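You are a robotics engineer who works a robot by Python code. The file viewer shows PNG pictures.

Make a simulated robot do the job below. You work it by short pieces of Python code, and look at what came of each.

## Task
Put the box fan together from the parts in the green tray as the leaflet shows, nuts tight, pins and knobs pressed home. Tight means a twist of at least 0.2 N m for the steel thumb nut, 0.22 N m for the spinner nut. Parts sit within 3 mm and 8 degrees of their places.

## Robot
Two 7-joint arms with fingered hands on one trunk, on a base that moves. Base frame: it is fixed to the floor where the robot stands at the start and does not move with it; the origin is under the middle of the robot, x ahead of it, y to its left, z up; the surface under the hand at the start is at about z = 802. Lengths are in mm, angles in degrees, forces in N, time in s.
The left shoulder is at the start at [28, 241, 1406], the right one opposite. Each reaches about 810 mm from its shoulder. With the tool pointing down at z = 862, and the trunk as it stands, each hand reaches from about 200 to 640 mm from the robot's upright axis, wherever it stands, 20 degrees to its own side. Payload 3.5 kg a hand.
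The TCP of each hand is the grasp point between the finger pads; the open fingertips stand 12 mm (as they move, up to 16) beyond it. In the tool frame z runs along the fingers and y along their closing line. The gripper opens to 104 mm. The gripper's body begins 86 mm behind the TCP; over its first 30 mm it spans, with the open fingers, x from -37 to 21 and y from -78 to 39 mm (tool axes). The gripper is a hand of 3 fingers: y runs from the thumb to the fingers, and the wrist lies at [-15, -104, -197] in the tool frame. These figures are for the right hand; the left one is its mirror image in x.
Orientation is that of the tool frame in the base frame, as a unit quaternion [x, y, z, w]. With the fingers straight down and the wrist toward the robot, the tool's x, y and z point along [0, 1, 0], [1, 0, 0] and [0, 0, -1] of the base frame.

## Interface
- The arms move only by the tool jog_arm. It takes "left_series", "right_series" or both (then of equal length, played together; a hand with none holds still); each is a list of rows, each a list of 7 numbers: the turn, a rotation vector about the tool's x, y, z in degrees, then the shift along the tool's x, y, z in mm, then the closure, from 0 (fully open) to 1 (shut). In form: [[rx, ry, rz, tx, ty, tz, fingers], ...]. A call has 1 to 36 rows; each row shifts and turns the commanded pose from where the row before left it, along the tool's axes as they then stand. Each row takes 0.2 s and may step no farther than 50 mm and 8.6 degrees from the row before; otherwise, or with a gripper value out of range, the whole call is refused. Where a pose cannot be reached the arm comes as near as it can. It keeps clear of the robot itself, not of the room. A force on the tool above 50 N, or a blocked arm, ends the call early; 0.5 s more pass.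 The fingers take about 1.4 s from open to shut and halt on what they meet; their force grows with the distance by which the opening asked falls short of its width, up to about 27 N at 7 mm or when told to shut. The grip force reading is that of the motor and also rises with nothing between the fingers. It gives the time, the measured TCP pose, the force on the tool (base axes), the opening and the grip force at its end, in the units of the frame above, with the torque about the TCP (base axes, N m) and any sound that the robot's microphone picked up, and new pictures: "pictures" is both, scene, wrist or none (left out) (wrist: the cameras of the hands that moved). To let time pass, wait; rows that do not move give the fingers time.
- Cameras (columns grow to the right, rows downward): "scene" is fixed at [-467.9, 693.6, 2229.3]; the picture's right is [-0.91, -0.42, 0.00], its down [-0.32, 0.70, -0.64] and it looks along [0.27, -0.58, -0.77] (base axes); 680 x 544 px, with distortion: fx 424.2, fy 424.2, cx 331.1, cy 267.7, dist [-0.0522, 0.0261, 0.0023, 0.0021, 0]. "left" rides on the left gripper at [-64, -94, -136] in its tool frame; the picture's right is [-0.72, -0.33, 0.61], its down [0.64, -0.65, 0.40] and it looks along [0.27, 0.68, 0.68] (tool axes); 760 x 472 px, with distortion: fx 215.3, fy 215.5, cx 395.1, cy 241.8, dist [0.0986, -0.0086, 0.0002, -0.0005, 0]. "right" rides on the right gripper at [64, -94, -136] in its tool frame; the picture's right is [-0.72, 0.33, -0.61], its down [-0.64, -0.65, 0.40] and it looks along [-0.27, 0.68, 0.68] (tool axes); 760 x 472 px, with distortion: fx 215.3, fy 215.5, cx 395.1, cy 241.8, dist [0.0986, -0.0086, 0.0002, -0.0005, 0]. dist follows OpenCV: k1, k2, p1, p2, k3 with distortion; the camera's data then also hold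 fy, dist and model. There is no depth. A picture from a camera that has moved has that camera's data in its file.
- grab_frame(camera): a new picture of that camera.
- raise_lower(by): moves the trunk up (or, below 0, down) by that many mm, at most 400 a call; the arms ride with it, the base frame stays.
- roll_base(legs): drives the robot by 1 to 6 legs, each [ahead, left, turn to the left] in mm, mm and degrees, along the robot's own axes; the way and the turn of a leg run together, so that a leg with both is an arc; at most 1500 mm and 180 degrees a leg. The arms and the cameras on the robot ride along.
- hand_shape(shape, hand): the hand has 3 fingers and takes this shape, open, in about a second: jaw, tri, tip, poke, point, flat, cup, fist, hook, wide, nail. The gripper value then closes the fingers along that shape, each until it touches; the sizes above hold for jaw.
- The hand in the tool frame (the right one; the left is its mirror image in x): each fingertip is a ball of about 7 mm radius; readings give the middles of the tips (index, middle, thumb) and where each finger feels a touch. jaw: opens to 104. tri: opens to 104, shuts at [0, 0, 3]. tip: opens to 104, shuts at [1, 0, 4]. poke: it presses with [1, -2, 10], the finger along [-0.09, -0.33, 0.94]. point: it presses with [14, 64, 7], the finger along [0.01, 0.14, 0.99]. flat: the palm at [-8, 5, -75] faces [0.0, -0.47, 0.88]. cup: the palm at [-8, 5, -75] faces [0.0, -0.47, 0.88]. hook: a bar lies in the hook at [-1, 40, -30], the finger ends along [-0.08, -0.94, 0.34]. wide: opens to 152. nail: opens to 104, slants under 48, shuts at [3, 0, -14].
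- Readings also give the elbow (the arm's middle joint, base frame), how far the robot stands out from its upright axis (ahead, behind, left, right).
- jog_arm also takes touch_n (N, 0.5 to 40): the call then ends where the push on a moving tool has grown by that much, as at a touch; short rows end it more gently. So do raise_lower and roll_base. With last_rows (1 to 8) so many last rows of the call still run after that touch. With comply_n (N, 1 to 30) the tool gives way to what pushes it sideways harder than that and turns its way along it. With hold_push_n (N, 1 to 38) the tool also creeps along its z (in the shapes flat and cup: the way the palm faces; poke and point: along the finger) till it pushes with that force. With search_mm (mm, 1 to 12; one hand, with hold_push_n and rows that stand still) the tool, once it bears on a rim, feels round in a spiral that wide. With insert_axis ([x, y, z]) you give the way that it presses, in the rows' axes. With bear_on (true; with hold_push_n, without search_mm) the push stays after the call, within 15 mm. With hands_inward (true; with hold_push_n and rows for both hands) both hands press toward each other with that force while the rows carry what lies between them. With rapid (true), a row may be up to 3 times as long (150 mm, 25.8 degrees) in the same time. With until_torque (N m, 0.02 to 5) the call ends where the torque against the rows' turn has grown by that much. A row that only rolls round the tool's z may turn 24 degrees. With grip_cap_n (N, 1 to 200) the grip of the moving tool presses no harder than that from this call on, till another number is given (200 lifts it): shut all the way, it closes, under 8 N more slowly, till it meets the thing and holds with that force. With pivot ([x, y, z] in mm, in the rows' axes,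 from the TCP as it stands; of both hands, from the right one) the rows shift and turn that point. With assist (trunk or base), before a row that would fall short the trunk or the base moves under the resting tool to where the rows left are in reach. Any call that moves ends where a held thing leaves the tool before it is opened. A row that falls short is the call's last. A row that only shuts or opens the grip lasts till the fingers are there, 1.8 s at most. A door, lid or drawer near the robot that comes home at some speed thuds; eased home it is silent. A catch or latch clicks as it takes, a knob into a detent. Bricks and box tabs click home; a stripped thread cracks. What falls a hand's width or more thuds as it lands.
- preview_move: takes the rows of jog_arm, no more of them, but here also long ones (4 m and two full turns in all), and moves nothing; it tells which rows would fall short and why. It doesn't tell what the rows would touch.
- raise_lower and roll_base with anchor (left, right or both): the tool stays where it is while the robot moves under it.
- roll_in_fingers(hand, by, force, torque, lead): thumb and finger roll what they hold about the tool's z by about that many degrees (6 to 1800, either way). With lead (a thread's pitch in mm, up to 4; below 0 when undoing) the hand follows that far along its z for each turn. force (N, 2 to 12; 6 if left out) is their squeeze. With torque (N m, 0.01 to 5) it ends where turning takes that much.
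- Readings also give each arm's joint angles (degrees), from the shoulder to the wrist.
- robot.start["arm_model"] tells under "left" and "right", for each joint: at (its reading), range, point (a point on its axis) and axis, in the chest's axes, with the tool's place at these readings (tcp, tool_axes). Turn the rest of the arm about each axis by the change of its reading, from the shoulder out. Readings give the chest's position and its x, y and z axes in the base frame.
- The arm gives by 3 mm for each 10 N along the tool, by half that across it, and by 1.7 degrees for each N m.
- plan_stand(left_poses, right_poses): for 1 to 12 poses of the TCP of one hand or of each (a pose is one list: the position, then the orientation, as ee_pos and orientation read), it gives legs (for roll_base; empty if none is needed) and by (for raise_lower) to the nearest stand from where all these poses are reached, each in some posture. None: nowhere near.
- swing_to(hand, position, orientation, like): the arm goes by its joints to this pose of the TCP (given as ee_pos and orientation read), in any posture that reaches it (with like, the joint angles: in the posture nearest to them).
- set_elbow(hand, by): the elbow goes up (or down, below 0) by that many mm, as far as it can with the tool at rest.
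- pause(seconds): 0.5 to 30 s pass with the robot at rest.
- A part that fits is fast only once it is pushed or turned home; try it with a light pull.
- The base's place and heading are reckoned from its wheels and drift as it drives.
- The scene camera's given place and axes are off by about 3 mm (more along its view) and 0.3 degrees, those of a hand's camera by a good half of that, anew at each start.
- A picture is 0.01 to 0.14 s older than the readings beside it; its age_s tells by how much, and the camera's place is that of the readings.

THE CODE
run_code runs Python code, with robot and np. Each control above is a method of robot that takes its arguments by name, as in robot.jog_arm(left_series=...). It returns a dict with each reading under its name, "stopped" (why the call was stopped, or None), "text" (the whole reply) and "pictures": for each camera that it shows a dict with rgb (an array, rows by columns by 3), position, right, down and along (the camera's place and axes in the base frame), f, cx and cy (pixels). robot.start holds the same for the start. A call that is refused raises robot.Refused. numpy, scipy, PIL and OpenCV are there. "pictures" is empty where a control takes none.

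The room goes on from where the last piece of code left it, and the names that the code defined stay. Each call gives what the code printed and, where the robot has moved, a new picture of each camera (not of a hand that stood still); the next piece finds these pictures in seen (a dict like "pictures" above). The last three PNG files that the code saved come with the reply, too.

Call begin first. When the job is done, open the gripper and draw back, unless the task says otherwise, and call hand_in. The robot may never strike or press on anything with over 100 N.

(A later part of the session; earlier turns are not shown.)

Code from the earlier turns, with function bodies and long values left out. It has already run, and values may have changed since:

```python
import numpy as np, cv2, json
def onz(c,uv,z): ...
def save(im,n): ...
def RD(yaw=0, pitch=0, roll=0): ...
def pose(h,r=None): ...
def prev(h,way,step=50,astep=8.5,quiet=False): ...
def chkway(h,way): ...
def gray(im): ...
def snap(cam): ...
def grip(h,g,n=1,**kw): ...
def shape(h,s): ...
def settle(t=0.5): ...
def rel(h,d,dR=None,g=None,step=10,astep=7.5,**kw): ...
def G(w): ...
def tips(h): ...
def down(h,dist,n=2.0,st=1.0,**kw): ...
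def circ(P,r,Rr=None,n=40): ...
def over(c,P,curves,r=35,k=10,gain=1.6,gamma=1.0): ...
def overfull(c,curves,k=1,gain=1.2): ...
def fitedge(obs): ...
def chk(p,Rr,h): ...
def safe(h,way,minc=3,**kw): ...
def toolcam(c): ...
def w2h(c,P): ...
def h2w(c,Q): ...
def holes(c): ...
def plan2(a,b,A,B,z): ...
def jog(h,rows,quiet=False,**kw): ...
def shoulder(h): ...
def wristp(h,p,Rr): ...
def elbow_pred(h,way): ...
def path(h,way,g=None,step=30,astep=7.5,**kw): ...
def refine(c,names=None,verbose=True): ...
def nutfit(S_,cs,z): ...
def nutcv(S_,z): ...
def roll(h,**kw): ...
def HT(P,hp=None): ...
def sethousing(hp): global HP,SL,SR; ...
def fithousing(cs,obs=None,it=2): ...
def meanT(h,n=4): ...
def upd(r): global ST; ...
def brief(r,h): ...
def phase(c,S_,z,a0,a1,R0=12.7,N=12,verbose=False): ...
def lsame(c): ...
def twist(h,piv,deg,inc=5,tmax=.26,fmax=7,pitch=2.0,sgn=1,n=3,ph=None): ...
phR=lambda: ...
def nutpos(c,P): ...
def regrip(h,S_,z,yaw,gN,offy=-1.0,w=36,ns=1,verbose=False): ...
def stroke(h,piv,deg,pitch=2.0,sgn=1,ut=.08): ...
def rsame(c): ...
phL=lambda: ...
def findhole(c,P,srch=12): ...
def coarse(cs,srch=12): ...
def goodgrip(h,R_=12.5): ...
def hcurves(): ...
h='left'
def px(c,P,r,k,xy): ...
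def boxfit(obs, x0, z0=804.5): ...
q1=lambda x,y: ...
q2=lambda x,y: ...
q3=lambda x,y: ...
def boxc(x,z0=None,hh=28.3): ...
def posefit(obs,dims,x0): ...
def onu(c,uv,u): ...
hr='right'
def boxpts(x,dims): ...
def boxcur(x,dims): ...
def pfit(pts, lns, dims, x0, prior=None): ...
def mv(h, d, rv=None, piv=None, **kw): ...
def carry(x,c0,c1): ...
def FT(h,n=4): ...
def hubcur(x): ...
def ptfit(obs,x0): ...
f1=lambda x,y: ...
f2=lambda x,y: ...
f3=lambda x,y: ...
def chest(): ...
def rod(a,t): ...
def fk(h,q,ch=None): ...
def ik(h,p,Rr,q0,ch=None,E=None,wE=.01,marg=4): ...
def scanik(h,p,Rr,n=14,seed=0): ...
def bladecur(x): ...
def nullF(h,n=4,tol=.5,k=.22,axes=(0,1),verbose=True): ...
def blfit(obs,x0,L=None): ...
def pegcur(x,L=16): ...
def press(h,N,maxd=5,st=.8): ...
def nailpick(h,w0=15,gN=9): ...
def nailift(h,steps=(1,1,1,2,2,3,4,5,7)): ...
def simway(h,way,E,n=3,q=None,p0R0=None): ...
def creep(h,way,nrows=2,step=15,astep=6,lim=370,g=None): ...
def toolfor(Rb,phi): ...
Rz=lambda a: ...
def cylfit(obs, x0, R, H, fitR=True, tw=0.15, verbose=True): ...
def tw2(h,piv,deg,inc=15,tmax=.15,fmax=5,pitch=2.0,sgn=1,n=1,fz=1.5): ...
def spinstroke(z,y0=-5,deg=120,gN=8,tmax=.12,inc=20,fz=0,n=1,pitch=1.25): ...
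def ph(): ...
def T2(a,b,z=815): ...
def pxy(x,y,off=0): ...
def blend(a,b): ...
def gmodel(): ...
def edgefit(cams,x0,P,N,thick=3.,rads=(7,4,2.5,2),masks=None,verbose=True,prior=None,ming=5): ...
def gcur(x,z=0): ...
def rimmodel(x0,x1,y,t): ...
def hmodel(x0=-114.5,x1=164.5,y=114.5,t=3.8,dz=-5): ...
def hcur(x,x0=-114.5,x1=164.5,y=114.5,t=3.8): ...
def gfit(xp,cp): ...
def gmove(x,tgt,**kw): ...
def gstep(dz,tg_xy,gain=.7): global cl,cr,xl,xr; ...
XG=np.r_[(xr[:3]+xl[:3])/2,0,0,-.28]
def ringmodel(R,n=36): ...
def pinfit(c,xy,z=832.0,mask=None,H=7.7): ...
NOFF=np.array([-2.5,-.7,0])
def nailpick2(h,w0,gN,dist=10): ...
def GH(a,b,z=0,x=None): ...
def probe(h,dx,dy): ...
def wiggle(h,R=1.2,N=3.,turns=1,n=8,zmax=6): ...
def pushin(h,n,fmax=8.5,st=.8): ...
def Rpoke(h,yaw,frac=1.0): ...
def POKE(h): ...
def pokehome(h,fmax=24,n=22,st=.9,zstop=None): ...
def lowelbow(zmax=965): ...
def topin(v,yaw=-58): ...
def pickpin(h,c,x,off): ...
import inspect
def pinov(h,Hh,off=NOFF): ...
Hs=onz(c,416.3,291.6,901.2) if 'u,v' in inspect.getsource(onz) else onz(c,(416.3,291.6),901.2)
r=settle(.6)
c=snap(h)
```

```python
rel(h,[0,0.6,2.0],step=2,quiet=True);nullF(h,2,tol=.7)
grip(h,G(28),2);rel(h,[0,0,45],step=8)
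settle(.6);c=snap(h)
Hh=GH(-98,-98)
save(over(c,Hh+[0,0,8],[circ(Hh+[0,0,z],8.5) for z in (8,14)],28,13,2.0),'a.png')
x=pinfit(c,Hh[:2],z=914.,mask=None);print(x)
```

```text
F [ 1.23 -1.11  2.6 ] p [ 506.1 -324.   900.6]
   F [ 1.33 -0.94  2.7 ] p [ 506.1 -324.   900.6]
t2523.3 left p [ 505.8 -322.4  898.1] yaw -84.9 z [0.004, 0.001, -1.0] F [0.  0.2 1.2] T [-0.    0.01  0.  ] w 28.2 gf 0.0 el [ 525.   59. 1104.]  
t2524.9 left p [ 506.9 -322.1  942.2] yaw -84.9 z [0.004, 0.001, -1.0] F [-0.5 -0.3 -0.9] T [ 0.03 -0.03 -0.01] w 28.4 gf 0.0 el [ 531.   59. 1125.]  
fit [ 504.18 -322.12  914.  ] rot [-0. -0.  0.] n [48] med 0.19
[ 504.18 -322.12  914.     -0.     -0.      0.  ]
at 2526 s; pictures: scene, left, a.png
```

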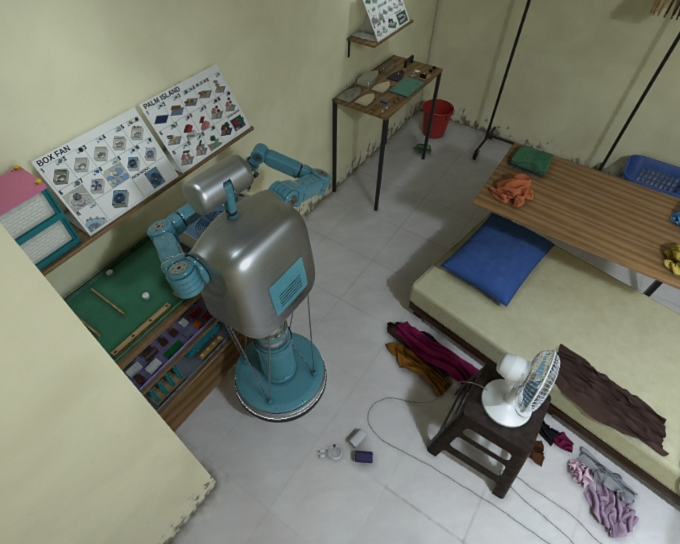

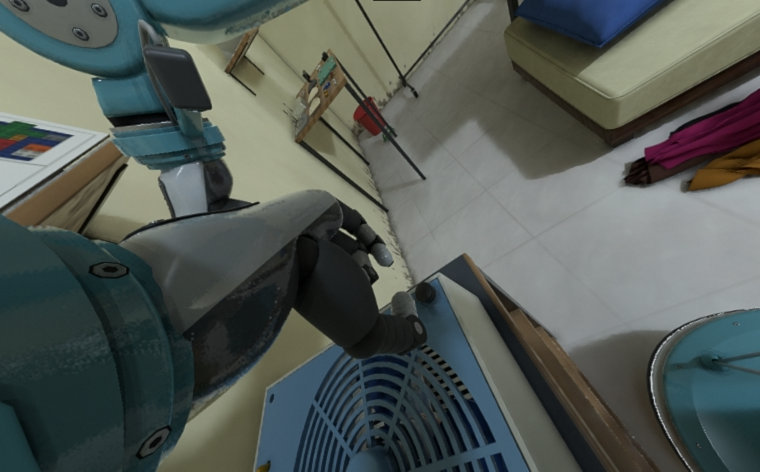

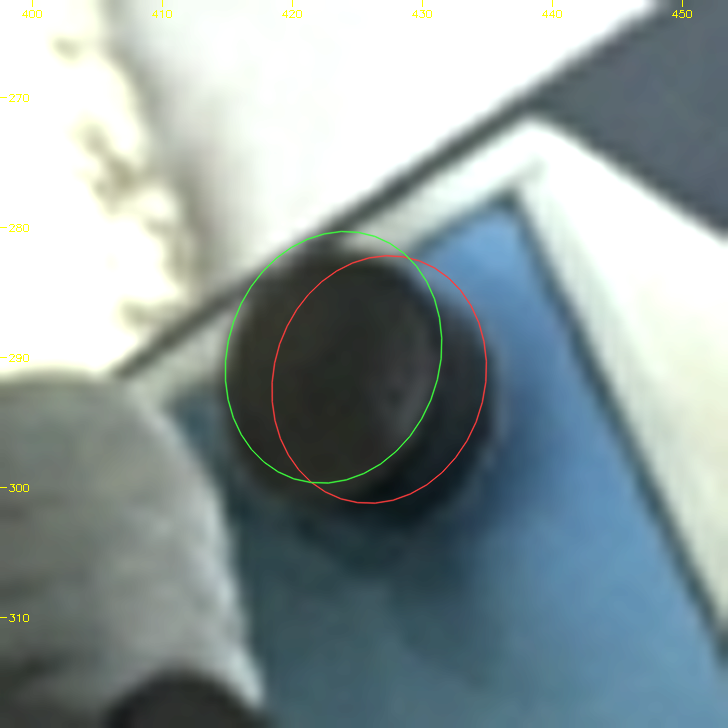

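```python
P2=np.array([504.0,-322.2])
shape(h,'poke')
Rq=Rpoke(h,-85)
way=[(np.r_[P2,945]-Rq.apply(POKE(h)),Rq),(np.r_[P2,930]-Rq.apply(POKE(h)),Rq)]
print(prev(h,way+[(np.r_[P2,903]-Rq.apply(POKE(h)),Rq)]))
path(h,way,step=8,astep=5)
p,Rr=pose(h);d=np.r_[P2,920]-Rr.apply(POKE(h))-p;print(d);rel(h,d,step=4)
settle(.6);c=snap(h);tips(h)
save(over(c,np.r_[P2,915],[circ(np.r_[P2,914],8.5)],28,13,2.0),'a.png')
```

```text
True
t2529.0 left p [ 505.6 -320.8  941.1] yaw -83.9 z [-0.06, -0.332, -0.941] F [ 0.2 -0.7  0.2] T [ 0.   -0.02  0.  ] w 0.0 gf 0.1 el [ 539.  122. 1081.]  
[  0.16   0.15 -11.13]
t2530.1 left p [ 504.8 -321.   929.7] yaw -83.9 z [-0.06, -0.332, -0.941] F [-0.4  0.4 -0.4] T [ 0.05  0.03 -0.01] w 0.0 gf 0.0 el [ 535.  123. 1077.]  
  tips [[-1.6, 0.2, 3.2], [8.7, -3.6, -46.5], [-5.5, -2.5, -41.1]]
at 2531 s; pictures: scene, left, a.png
```

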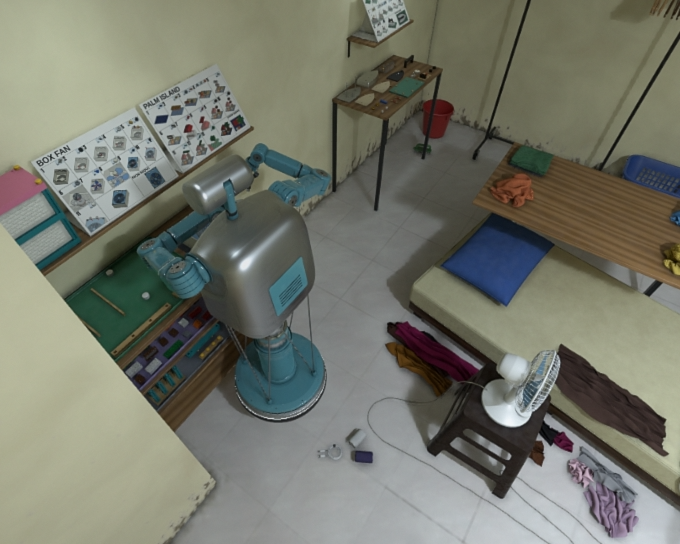

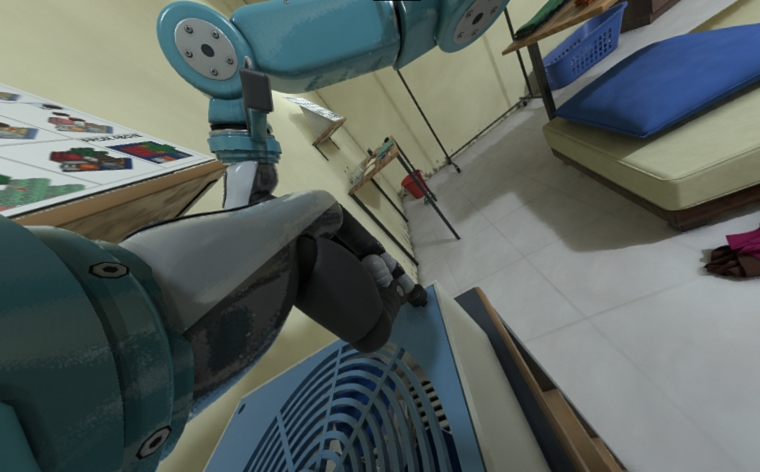

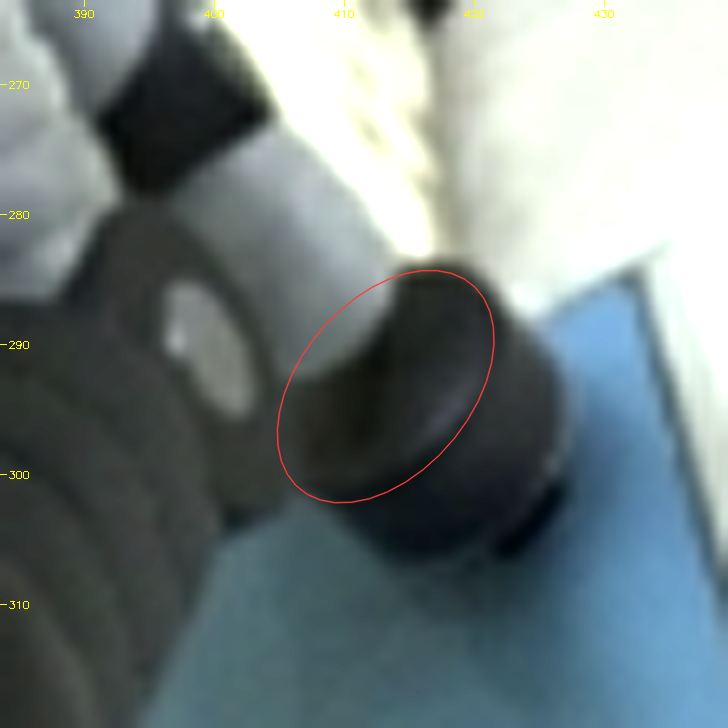

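```python
down(h,9,2.5,.8)
hist=pokehome(h,fmax=19)
c=snap(h);save(over(c,np.r_[P2,910],[circ(np.r_[P2,909],8.5),circ(np.r_[P2,901.3],8.5)],28,13,2.0),'a.png')
```

```text
t2532.9 left p [ 505.9 -322.5  926.6] yaw -83.9 z [-0.06, -0.332, -0.941] F [-0.1  0.5  0.6] T [-0.03  0.01 -0.01] w 0.0 gf 0.1 el [ 537.  122. 1075.] touch [[-1.3, 0.3, 9.0], None, None] STOP:stopped in row 9 (left hand): the force on the tool changed by as much as was asked; the commanded pose now li
  F [ 0.7 -0.1  1.5] tcp [ 505.8 -322.6  926.3] tip [ 503.5 -322.8  923.2] [[-1.1, 0.5, 8.7], None, None]
  F [-0.4  1.1  1.8] tcp [ 506.5 -321.5  925.6] tip [ 503.9 -326.   923.4] [[-0.6, 0.2, 8.9], None, None]
  F [ 0.6 -1.3  3.7] tcp [ 506.3 -321.6  925.8] tip [ 504.5 -323.   923.7] [[-1.2, -0.3, 8.1], None, None]
  F [0.1 0.2 3.9] tcp [ 506.2 -321.7  925.7] tip [ 504.5 -323.7  923. ] [[-0.7, 0.2, 8.9], None, None]
  F [ 1.1 -1.3  5.5] tcp [ 506.1 -323.1  924.1] tip [ 504.4 -323.8  921.5] [[-0.7, 0.6, 8.5], None, None]
  F [0.4 0.3 5.7] tcp [ 505.4 -320.8  922.6] tip [ 503.7 -323.1  920.8] [[-1.3, -0.3, 8.3], None, None]
  F [ 0.1 -1.5  7.8] tcp [ 506.2 -321.5  923.7] tip [ 503.7 -322.9  921. ] [[-0.8, -0.2, 8.1], None, None]
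  F [-0.1  0.5  8.2] tcp [ 505.4 -321.3  922.9] tip [ 503.3 -324.8  920.8] [[-1.3, 0.4, 8.2], None, None]
  F [-0.4  1.2  8.8] tcp [ 505.4 -320.8  922.7] tip [ 503.  -324.5  920.2] [[-1.3, 0.8, 7.8], None, None]
  F [-0.4  1.7  9.8] tcp [ 506.1 -321.7  923. ] tip [ 504.1 -327.2  920.3] [[-0.5, 2.2, 7.8], None, None]
  F [-0.4  1.2 10.8] tcp [ 506.  -321.2  922.9] tip [ 504.  -326.7  920.3] [[-1.2, 2.0, 8.1], None, None]
  F [ 0.4  1.  12.7] tcp [ 505.6 -321.7  922.7] tip [ 504.4 -325.4  920.6] [[-1.3, 1.8, 8.6], None, None]
  F [-0.4  0.2 12.6] tcp [ 505.6 -323.2  922.3] tip [ 504.4 -326.9  920.2] [[-0.7, 0.5, 7.8], None, None]
  F [ 0.1  0.7 14.4] tcp [ 505.5 -323.3  922. ] tip [ 504.4 -327.   919.9] [[-1.5, 0.6, 6.9], None, None]
  F [ 0.4  0.7 15.7] tcp [ 505.1 -322.4  922. ] tip [ 504.  -326.2  919.9] [[-1.1, 2.0, 6.7], None, None]
  F [ 0.4  1.  16.1] tcp [ 505.1 -322.4  921.9] tip [ 504.  -326.2  919.8] [[-1.5, 0.5, 6.5], None, None]
    !! heard: snap
  F [-0.2  1.  12.4] tcp [ 506.1 -321.6  917.2] tip [ 504.9 -325.3  915.1] [[-1.2, 0.7, 7.7], None, None]
  F [-0.1  1.5 12.4] tcp [ 506.1 -321.6  917.1] tip [ 504.9 -325.3  915. ] [[-1.5, 1.6, 8.0], None, None]
  F [-0.3  1.5 14.5] tcp [ 506.  -321.3  917. ] tip [ 504.9 -325.   914.9] [[-1.0, 1.5, 8.2], None, None]
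  F [-0.3  1.5 16.1] tcp [ 506.2 -321.4  916.8] tip [ 505.  -325.2  914.7] [[-0.9, 1.6, 6.9], None, None]
  F [ 0.5  2.2 17.7] tcp [ 506.1 -321.2  916.7] tip [ 505.  -325.   914.6] [[-1.0, 2.2, 6.7], None, None]
  F [ 0.1  2.  17.7] tcp [ 506.1 -321.1  916.7] tip [ 505.  -324.9  914.6] [[-1.1, 1.9, 6.5], None, None]
at 2555 s; pictures: scene, left, a.png
```

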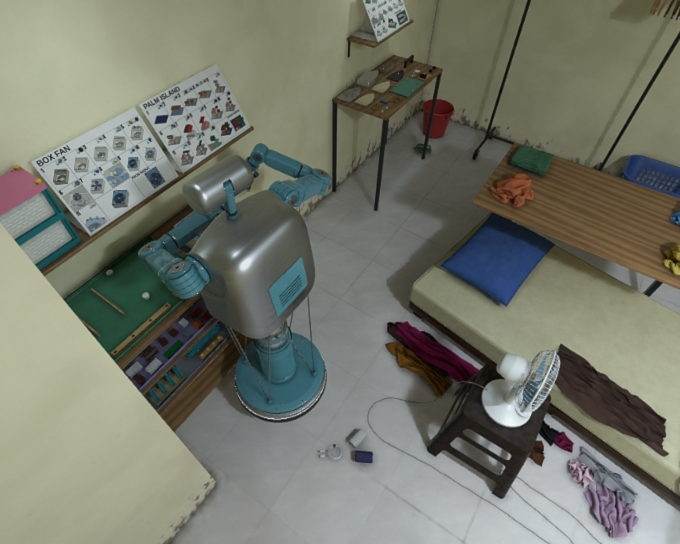

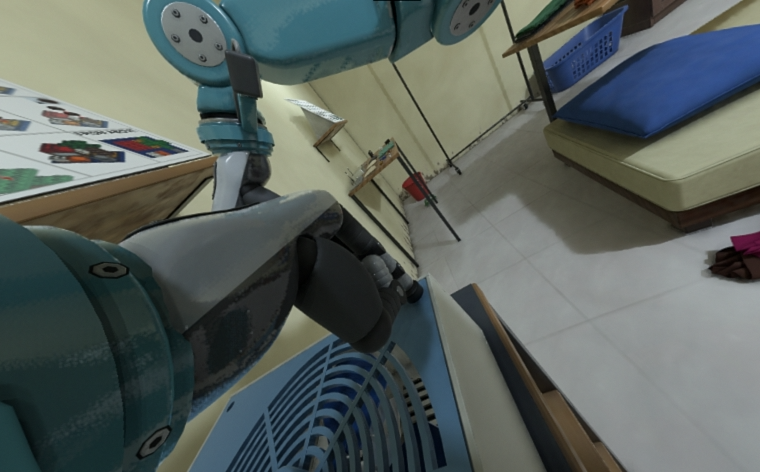

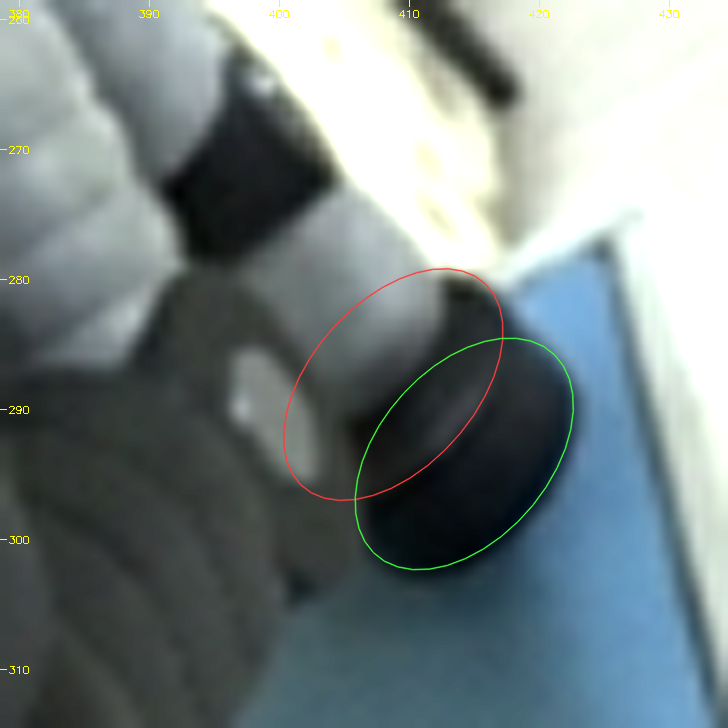

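```python
rel(h,[0,0,12],step=3,quiet=True);rel(h,[0,0,30],step=10)
settle(.5);c=snap(h)
save(over(c,np.r_[P2,906],[circ(np.r_[P2,909],8.5),circ(np.r_[P2,901.3],8.5)],28,13,2.0),'b.png')
creep(h,[((520,-200,958),RD(-85))],8,20,7,378)
c,x=topin(27.3)
```

```text
t2557.5 left p [ 506.  -320.1  948.8] yaw -83.8 z [-0.061, -0.336, -0.94] F [-0.7 -0.6 -0.1] T [-0.02  0.02  0.01] w 0.0 gf 0.1 el [ 537.  126. 1082.]  
   [ 522. -200.  958.] el [ 561.  181. 1144.] [ 90.   6. -89. 108.  70. -58.  21.]
   [554. -70. 946.] el [ 529.  311. 1143.] [ 88.  31. -89. 126.  63. -58.  30.]
  elbow [466. 244. 973.]
   [546.  -2. 911.] el [409. 312. 961.] [ 37.  29. -43. 135.  47. -89.   8.]
   [541.  27. 861.] el [363. 347. 956.] [ 27.  36. -42. 135.  42. -80.   5.]
   [538.  26. 832.] el [342. 345. 948.] [ 23.  36. -43. 132.  38. -75.   2.]
fit [536.27  27.39 832.  ] rot [ 0.  0. -0.] n [31] med 0.23
at 2571 s; pictures: scene, left, b.png, a.png
```

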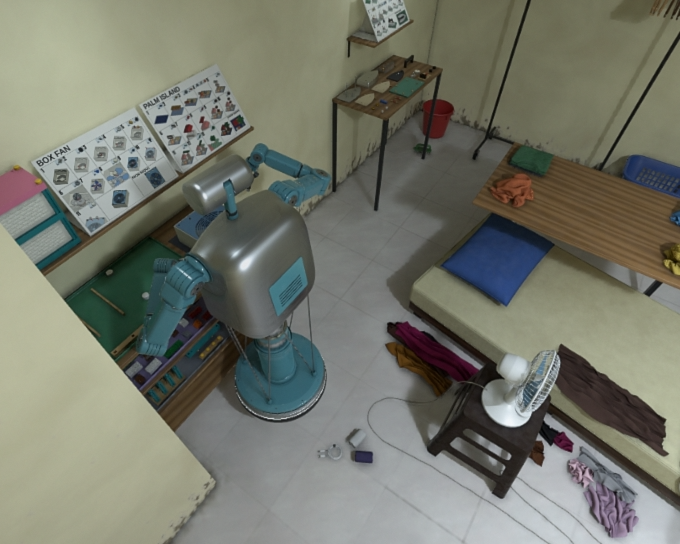

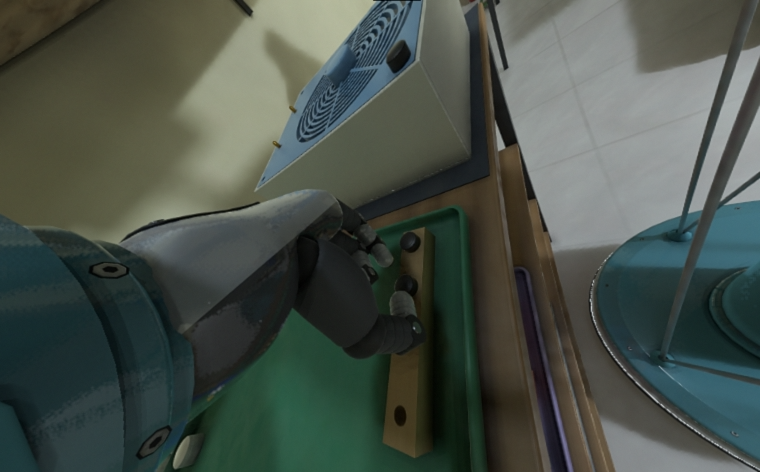

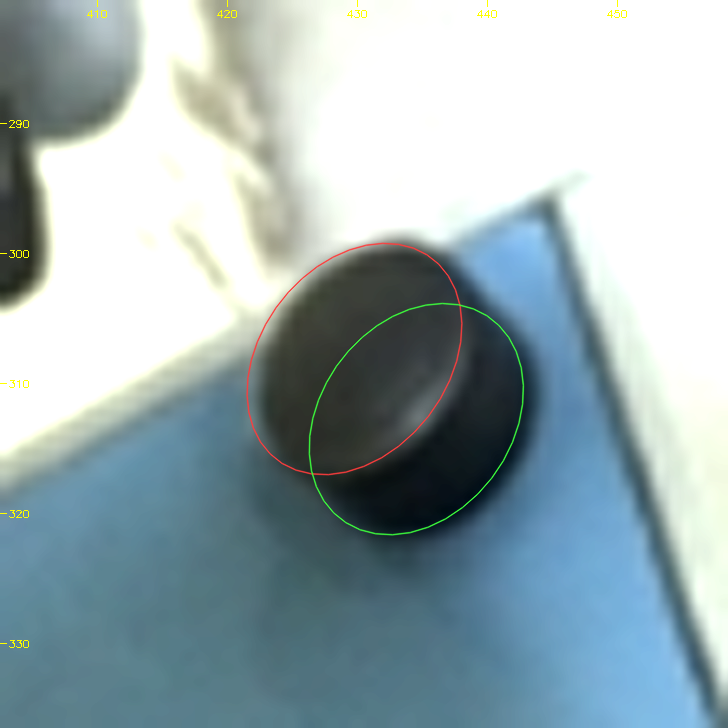

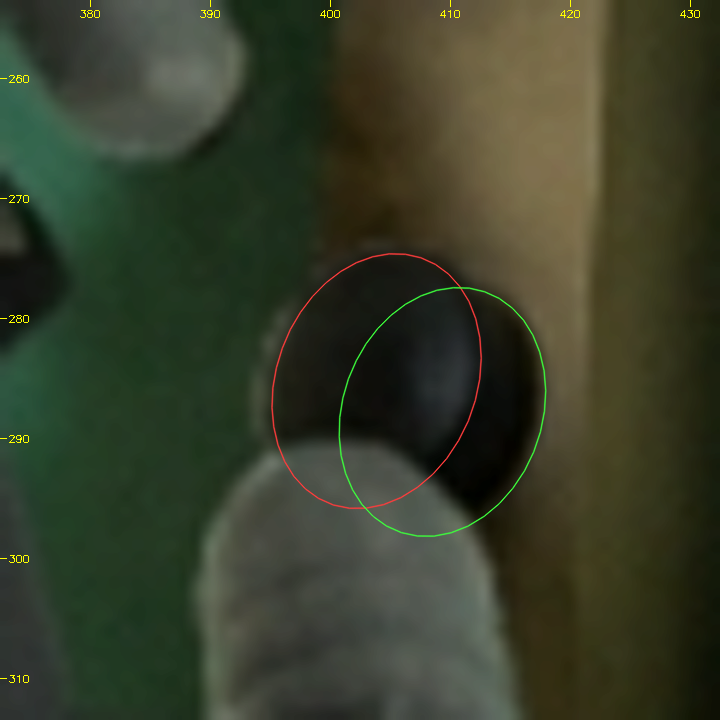

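```python
ok=pickpin(h,c,x,NOFF);print(ok)
Hh=GH(148,98);print(Hh)
for yw in (-35,-25,-15,-5):
    Rq=RD(yw)
    way=[((560,20,885),RD(-58)),((590,-40,940),RD(-45)),((660,-110,945),Rq),(np.r_[Hh[:2],935]-Rq.apply(NOFF),Rq),(np.r_[Hh[:2],895]-Rq.apply(NOFF),Rq)]
    print(yw,prev(h,way),chkway(h,way))
```

```text
[ 0.38  1.24 -8.66]
t2575.8 left p [538.5  29.6 818.3] yaw -57.7 z [0.001, -0.002, -1.0] F [ 0.4 -0.1  0.5] T [ 0.02  0.02 -0.04] w 23.9 gf 0.1 el [338. 344. 945.] touch [[-6.0, 15.0, -5.8], None, None] STOP:stopped in row 11 (left hand): the force on the tool changed by as much as was asked; the commanded pose now l
t2577.8 left p [538.6  29.7 818.2] yaw -57.7 z [0.001, -0.002, -1.0] F [ 0.  -0.1  0.3] T [ 0.01  0.02 -0.02] w 13.7 gf 3.8 el [338. 344. 945.] touch [[-2.3, 9.0, -14.5], None, [-3.1, -8.3, -15.2]] 
  tips [[-3.1, 14.1, -13.5], [8.8, -4.4, -53.4], [-3.4, -16.3, -15.1]]
   F [0.17 0.18 0.06] p [538.6  29.7 818.2]
t2579.1 left p [538.6  29.6 818.2] yaw -57.7 z [0.001, -0.002, -1.0] F [-0.1 -0.1 -0. ] T [-0.01  0.01  0.02] w 12.3 gf 7.2 el [338. 344. 945.] touch [[-2.6, 8.1, -12.1], None, [-3.2, -9.0, -13.8]] 
  tips [[-2.2, 13.6, -13.0], [8.9, -2.1, -57.9], [-3.4, -16.3, -15.1]]
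   F [-0.12 -0.13  0.18] p [538.6  29.6 818.3]
   z 819.6 F [-0.3 -0.1  0.2] w 12.5 [[-3.7, 7.9, -12.0], None, [-2.7, -9.1, -13.6]]
   z 822.1 F [-0.3  0.  -0.3] w 12.5 [[-3.2, 7.7, -12.7], None, [-3.0, -8.3, -14.1]]
   z 825.7 F [ 0.3  0.  -0. ] w 12.5 [[-2.4, 7.6, -11.6], None, [-2.9, -9.8, -14.2]]
   z 832.7 F [ 0.2 -0.1 -0.2] w 12.8 [[-3.5, 7.7, -10.9], None, [-3.5, -10.0, -15.0]]
   z 838.7 F [ 0.2 -0.2  0.3] w 12.8 [[-3.0, 8.1, -11.6], None, [-3.1, -9.6, -15.2]]
   z 847.1 F [0.1 0.2 0.2] w 12.8 [[-2.9, 8.5, -10.7], None, [-3.0, -10.6, -15.2]]
  tips [[-3.7, 13.2, -13.4], [8.6, -2.4, -57.6], [-3.4, -16.3, -15.1]]
True
[ 749.81 -127.79  901.2 ]
-35 True -9.225277371959123
-25 True 2.419678909554932
-15 True 10.511686257233045
-5 True 13.208786448320488
at 2589 s; pictures: scene, left, a.png
```

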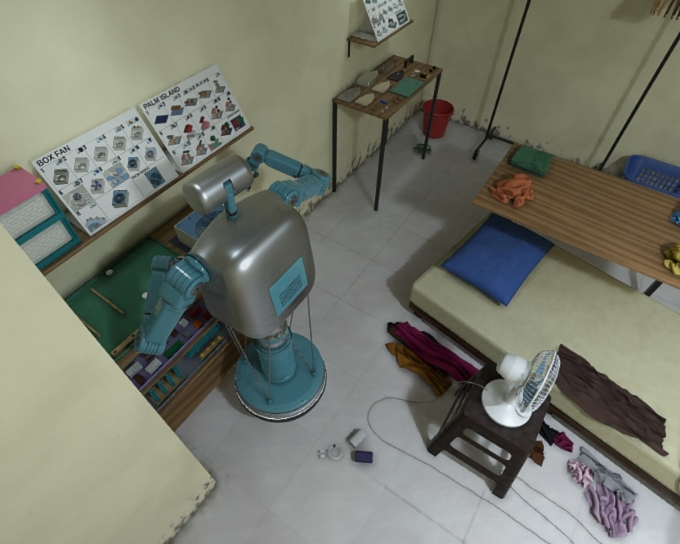

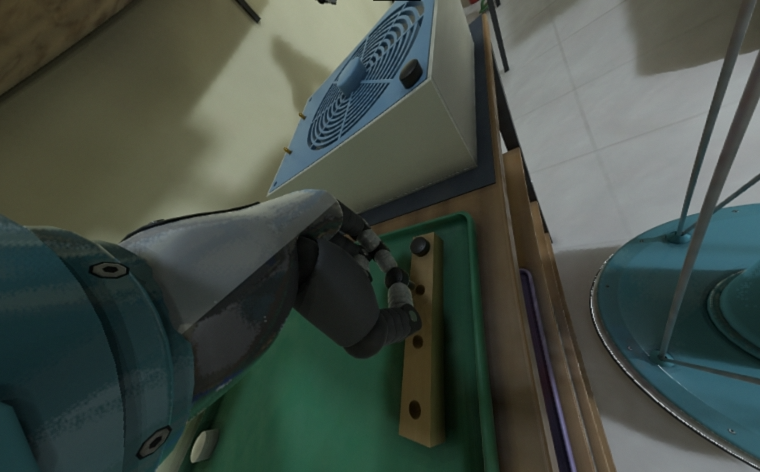

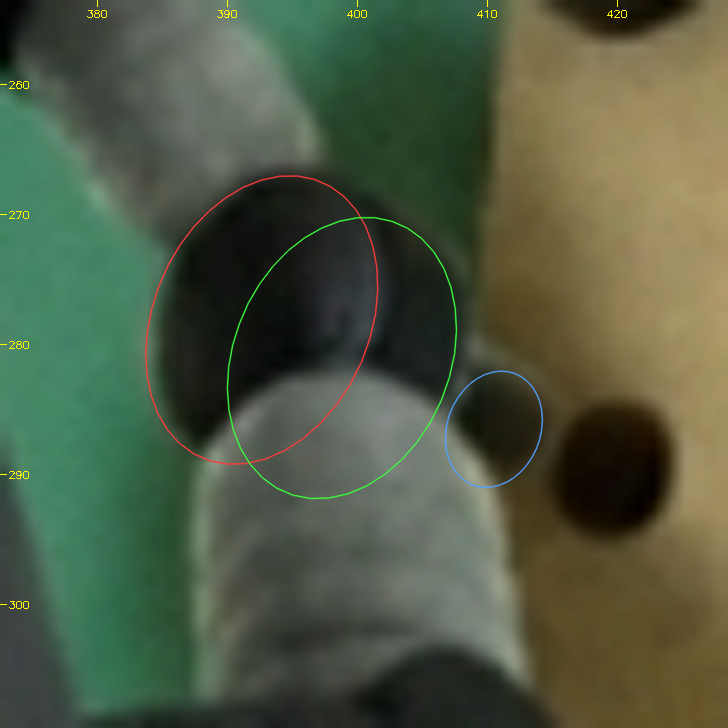

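```python
Rq=RD(-12);OFF3=np.array([-3.1,-0.5,0])
way=[((560,20,885),RD(-58)),((590,-40,940),RD(-45)),((660,-110,940),Rq),(np.r_[Hh[:2],926]-Rq.apply(OFF3),Rq)]
print(prev(h,way),chkway(h,way))
creep(h,way,4,16,6,378)
settle(.6);c=pinov(h,Hh,OFF3);cr=snap(hr)
save(overfull(c,gcur(XG),2),'b.png')
```

```text
True 13.668979161278799
   [563.   7. 894.] el [399. 317. 953.] [ 34.  30. -42. 133.  43. -87.   8.]
   [583. -32. 931.] el [442. 264. 959.] [ 42.  19. -45. 130.  36. -97.  20.]
   [620. -72. 941.] el [481. 219. 980.] [  52.   12.  -54.  121.   26. -100.   38.]
   [ 660. -112.  942.] el [ 521.  182. 1032.] [  66.    5.  -67.  105.   25. -101.   63.]
   [ 719. -122.  933.] el [ 528.  168. 1049.] [ 68.   2. -65.  90.  25. -91.  56.]
   [ 749. -128.  928.] el [ 532.  157. 1057.] [ 70.  -0. -65.  80.  27. -85.  54.]
pin tip [ 747.7 -130.6  917.4] hole [ 749.8 -127.8  901.2]
at 2596 s; pictures: scene, left, a.png, b.png
```

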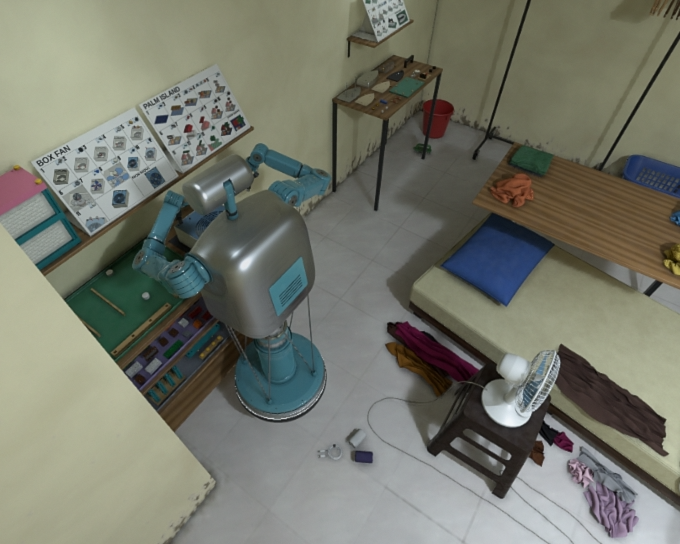

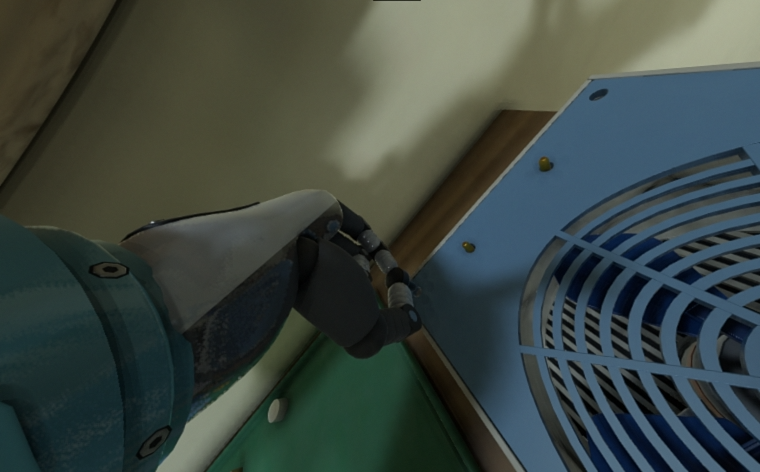

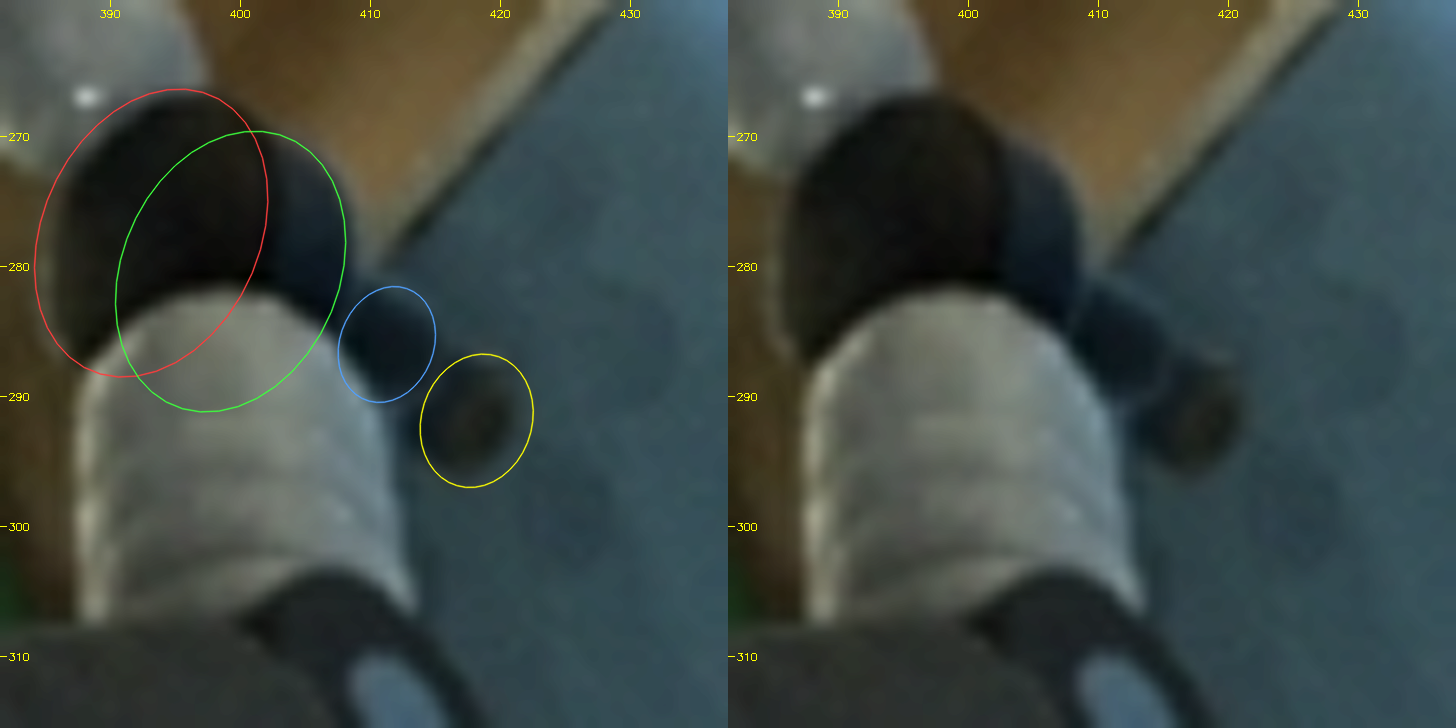

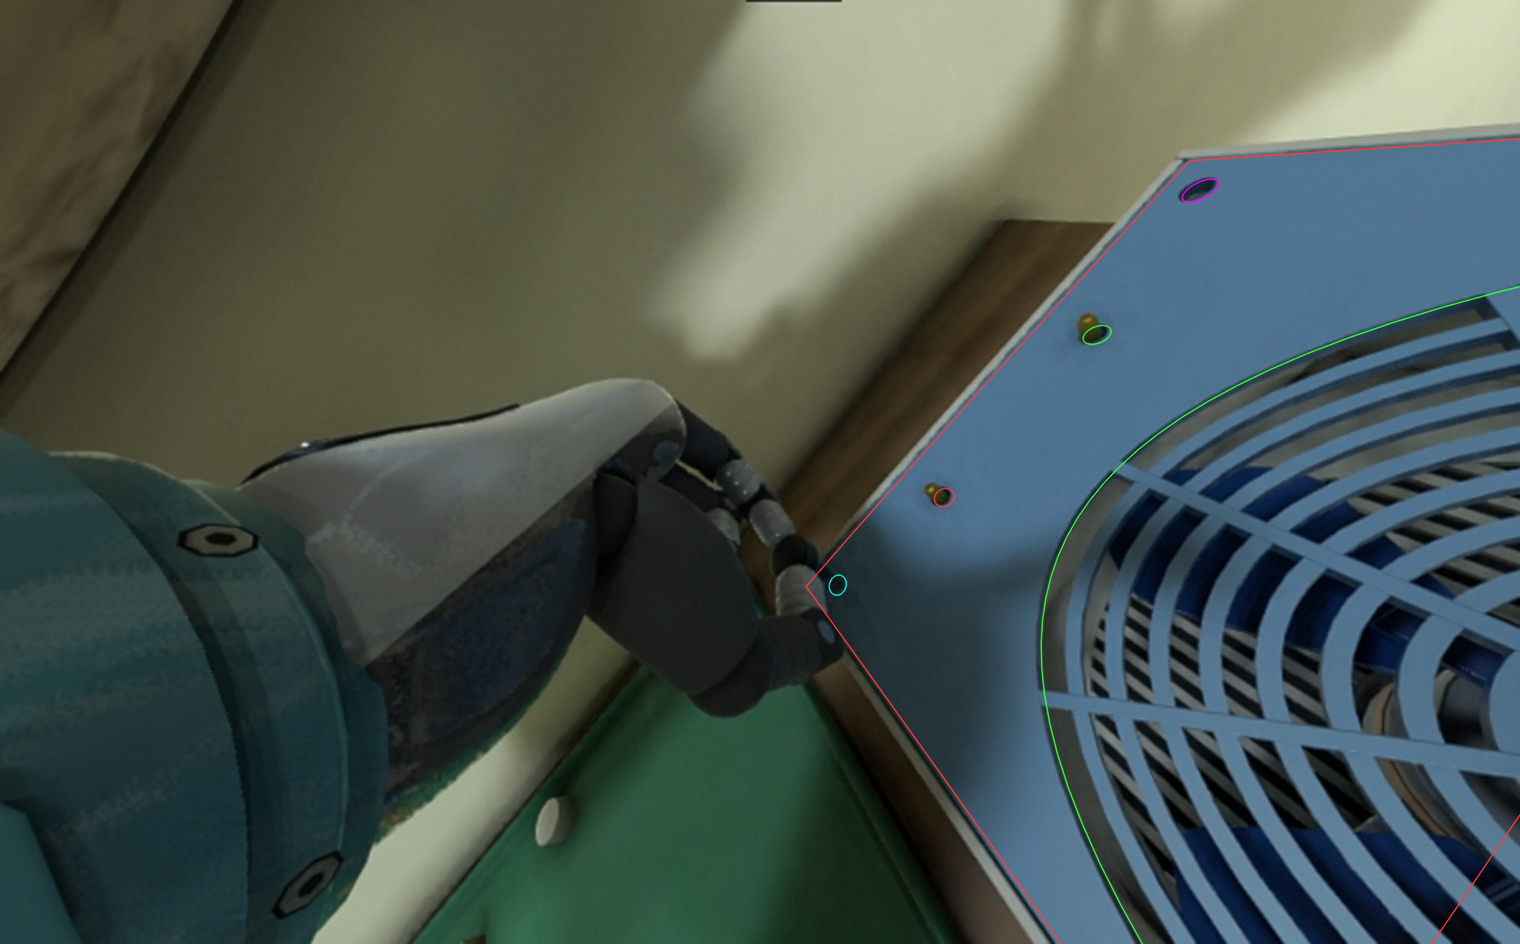

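```python
Hs=onz(c,(417.0,291.3),901.2);print(Hs)
pt,Rt=c['tool'];d=np.r_[Hs[:2],919.5]-Rt.apply(OFF3)-pt;print(d)
rel(h,d,step=3);settle(.6);c=pinov(h,Hs,OFF3)
```

```text
[ 750.96 -127.31  901.2 ]
[ 3.21  3.27 -7.87]
t2597.4 left p [ 752.7 -123.8  919.6] yaw -12.2 z [-0.001, -0.004, -1.0] F [-0.2 -0.1  0. ] T [ 0.   -0.02  0.03] w 12.4 gf 7.3 el [ 530.  159. 1054.] touch [[-3.2, 7.6, -12.0], None, [-2.4, -10.5, -14.2]] 
pin tip [ 751.5 -126.9  909. ] hole [ 751.  -127.3  901.2]
at 2598 s; pictures: scene, left, a.png
```

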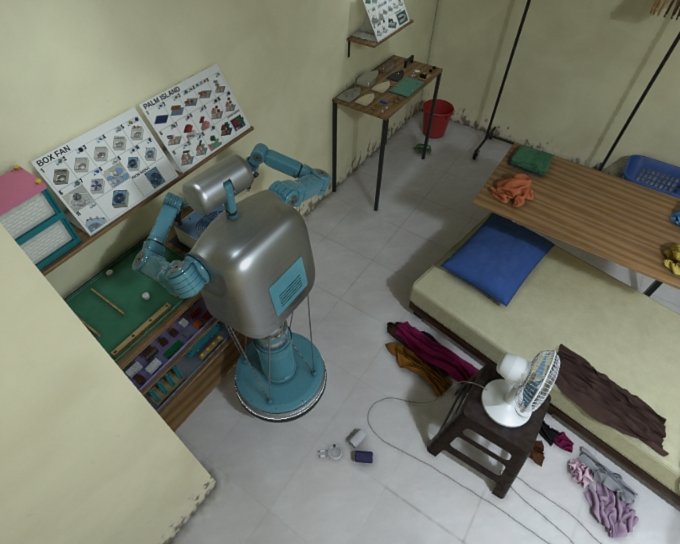

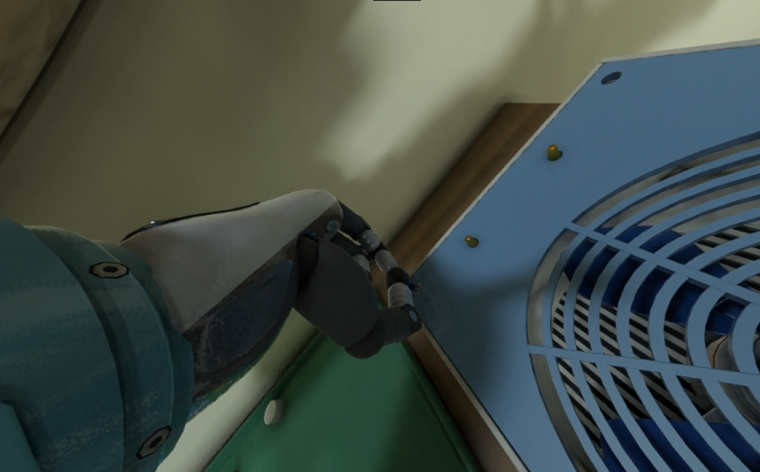

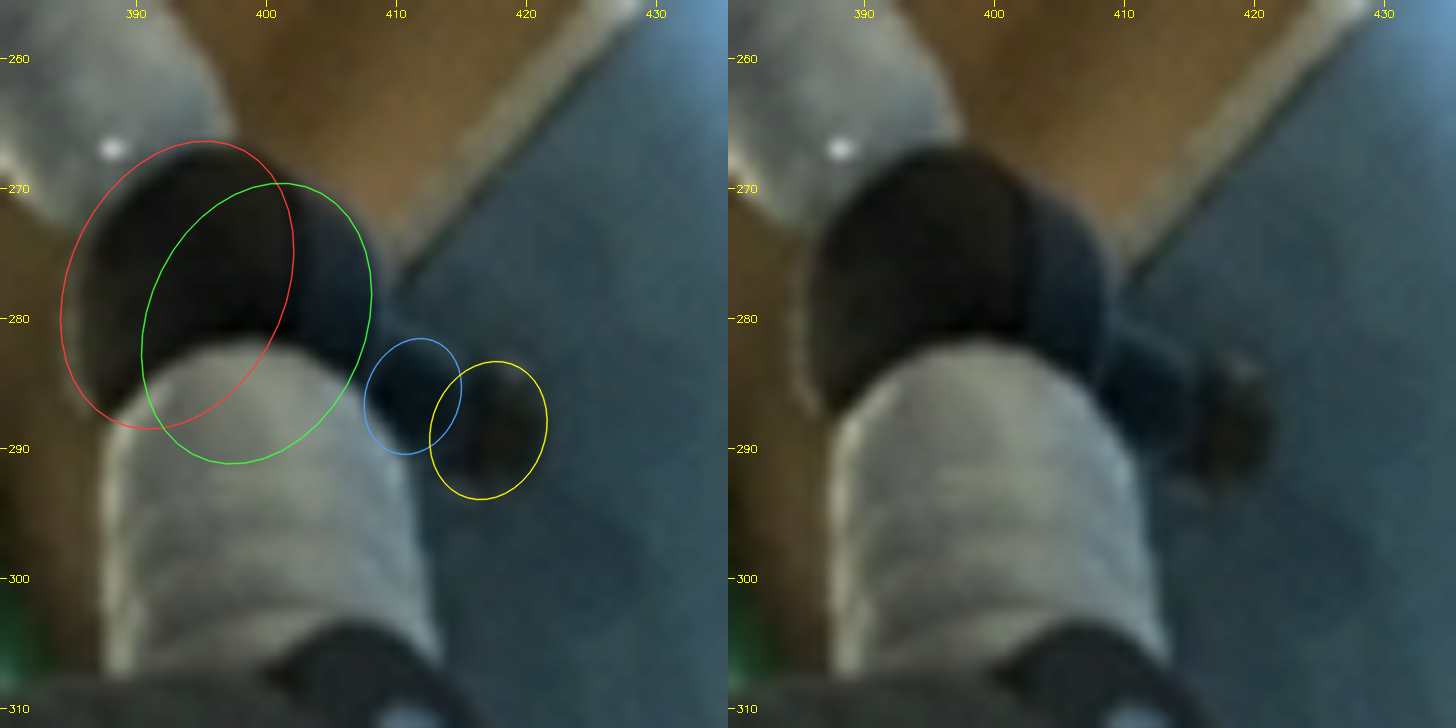

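```python
rel(h,[-.4,-.3,-1.5],quiet=True)
down(h,16,1.8,.8)
F=pushin(h,4,fmax=2.5)
c=snap(h);save(over(c,Hs+[0,0,10],[circ(Hs,4.5)],28,13,2.2),'b.png')
```

```text
t2601.5 left p [ 752.6 -123.6  908.2] yaw -12.2 z [-0.001, -0.004, -1.0] F [-0.  -0.4  0.7] T [-0.    0.01 -0.03] w 12.3 gf 7.1 el [ 529.  156. 1052.] touch [[-3.6, 8.6, -11.4], None, [-3.1, -10.7, -13.4]] STOP:stopped in row 13 (left hand): the force on the tool changed by as much as was asked; the commanded pose now l
  F [ 1.2 -0.3  0.2] [ 752.1 -124.3  909.1] 12.3 7.4 [[-2.5, 8.1, -11.3], None, [-2.7, -9.8, -14.2]]
  F [ 1.6 -0.   2.4] [ 752.2 -124.9  908.7] 12.4 6.9 [[-3.0, 7.7, -11.6], None, [-2.8, -9.9, -14.1]]
  F [ 1.2 -0.5  2. ] [ 752.4 -122.5  907.6] 12.3 7.1 [[-1.6, 8.1, -11.0], None, [-1.9, -9.6, -14.3]]
  F [1.1 0.2 3.4] [ 753.4 -124.6  906.7] 12.4 7.3 [[-2.1, 8.0, -10.8], None, [-2.5, -9.8, -14.9]]
at 2606 s; pictures: scene, left, b.png
```

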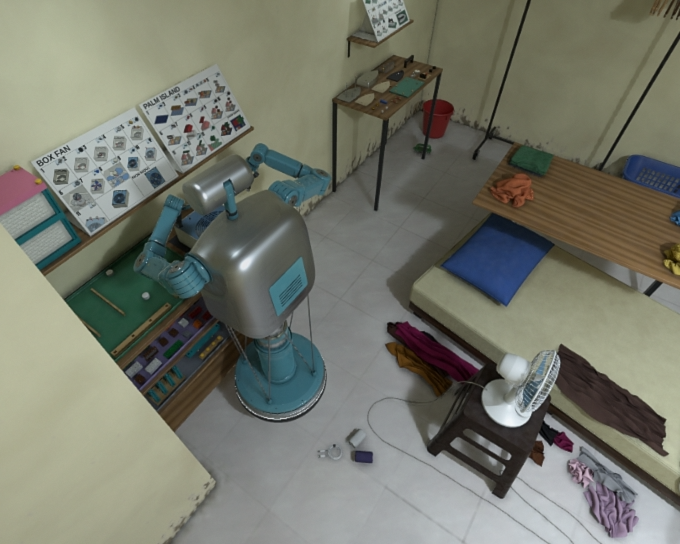

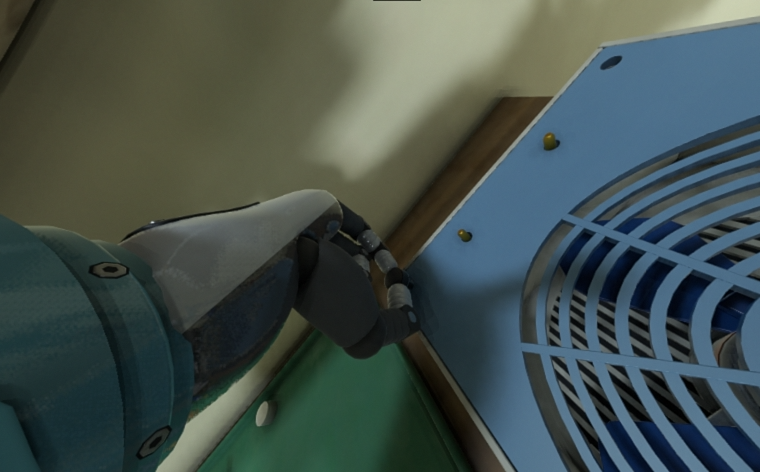

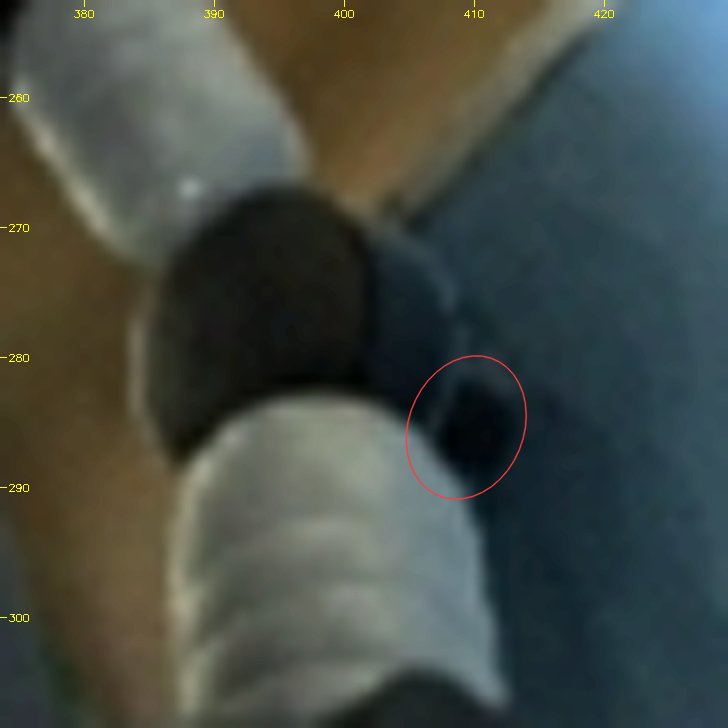

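```python
grip(h,1.0,2,grip_cap_n=11)
rel(h,[.4,0,0],quiet=True)
F=pushin(h,12,fmax=7.0)
c=snap(h);save(over(c,Hs+[0,0,10],[circ(Hs,4.5)],28,13,2.2),'b.png')
```

```text
t2606.0 left p [ 753.5 -124.6  906.5] yaw -12.3 z [0.001, -0.004, -1.0] F [ 1.5 -0.3  3. ] T [ 0.    0.   -0.01] w 12.3 gf 11.2 el [ 528.  158. 1049.] touch [[-2.5, 8.1, -11.0], None, [-2.9, -9.4, -13.8]] 
  F [0.9 0.2 4.1] [ 753.7 -124.4  906.2] 12.4 11.0 [[-2.9, 7.5, -10.7], None, [-2.7, -9.9, -12.6]]
  F [0.3 0.4 4.7] [ 754.1 -124.2  907.4] 12.4 11.1 [[-3.4, 8.2, -10.7], None, [-2.4, -9.6, -13.3]]
  F [0.8 0.7 3.6] [ 752.4 -124.7  904.1] 12.3 11.0 [[-3.2, 8.0, -11.4], None, [-3.9, -9.9, -13.4]]
  F [0.5 0.8 3.4] [ 752.6 -123.5  903.9] 12.3 11.1 [[-2.7, 8.2, -10.5], None, [-3.2, -10.0, -13.2]]
  F [0.4 0.6 3.1] [ 754.  -124.4  905. ] 12.3 11.2 [[-2.9, 8.8, -11.6], None, [-3.8, -9.9, -12.6]]
  F [0.9 0.4 3.5] [ 753.1 -125.2  903.8] 12.3 11.0 [[-2.9, 7.8, -11.1], None, [-2.5, -10.4, -13.4]]
  F [0.6 0.8 3.3] [ 753.1 -124.9  901. ] 12.3 11.0 [[-2.0, 7.7, -10.5], None, [-2.8, -10.2, -13.6]]
  F [1.2 0.6 4.8] [ 753.1 -124.9  900.8] 12.3 11.5 [[-2.8, 8.0, -10.7], None, [-3.6, -9.9, -12.7]]
  F [0.5 1.3 5.4] [ 752.6 -122.3  900.6] 12.4 10.7 [[-2.9, 8.5, -10.6], None, [-3.1, -9.4, -13.3]]
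  F [0.7 1.3 6. ] [ 752.6 -122.3  900.4] 12.5 10.9 [[-1.7, 8.4, -10.8], None, [-3.4, -10.5, -13.0]]
  F [0.5 1.6 7.8] [ 753.1 -124.   900.7] 12.6 10.6 [[-3.1, 8.4, -9.9], None, [-2.8, -10.2, -12.2]]
at 2616 s; pictures: scene, left, b.png
```

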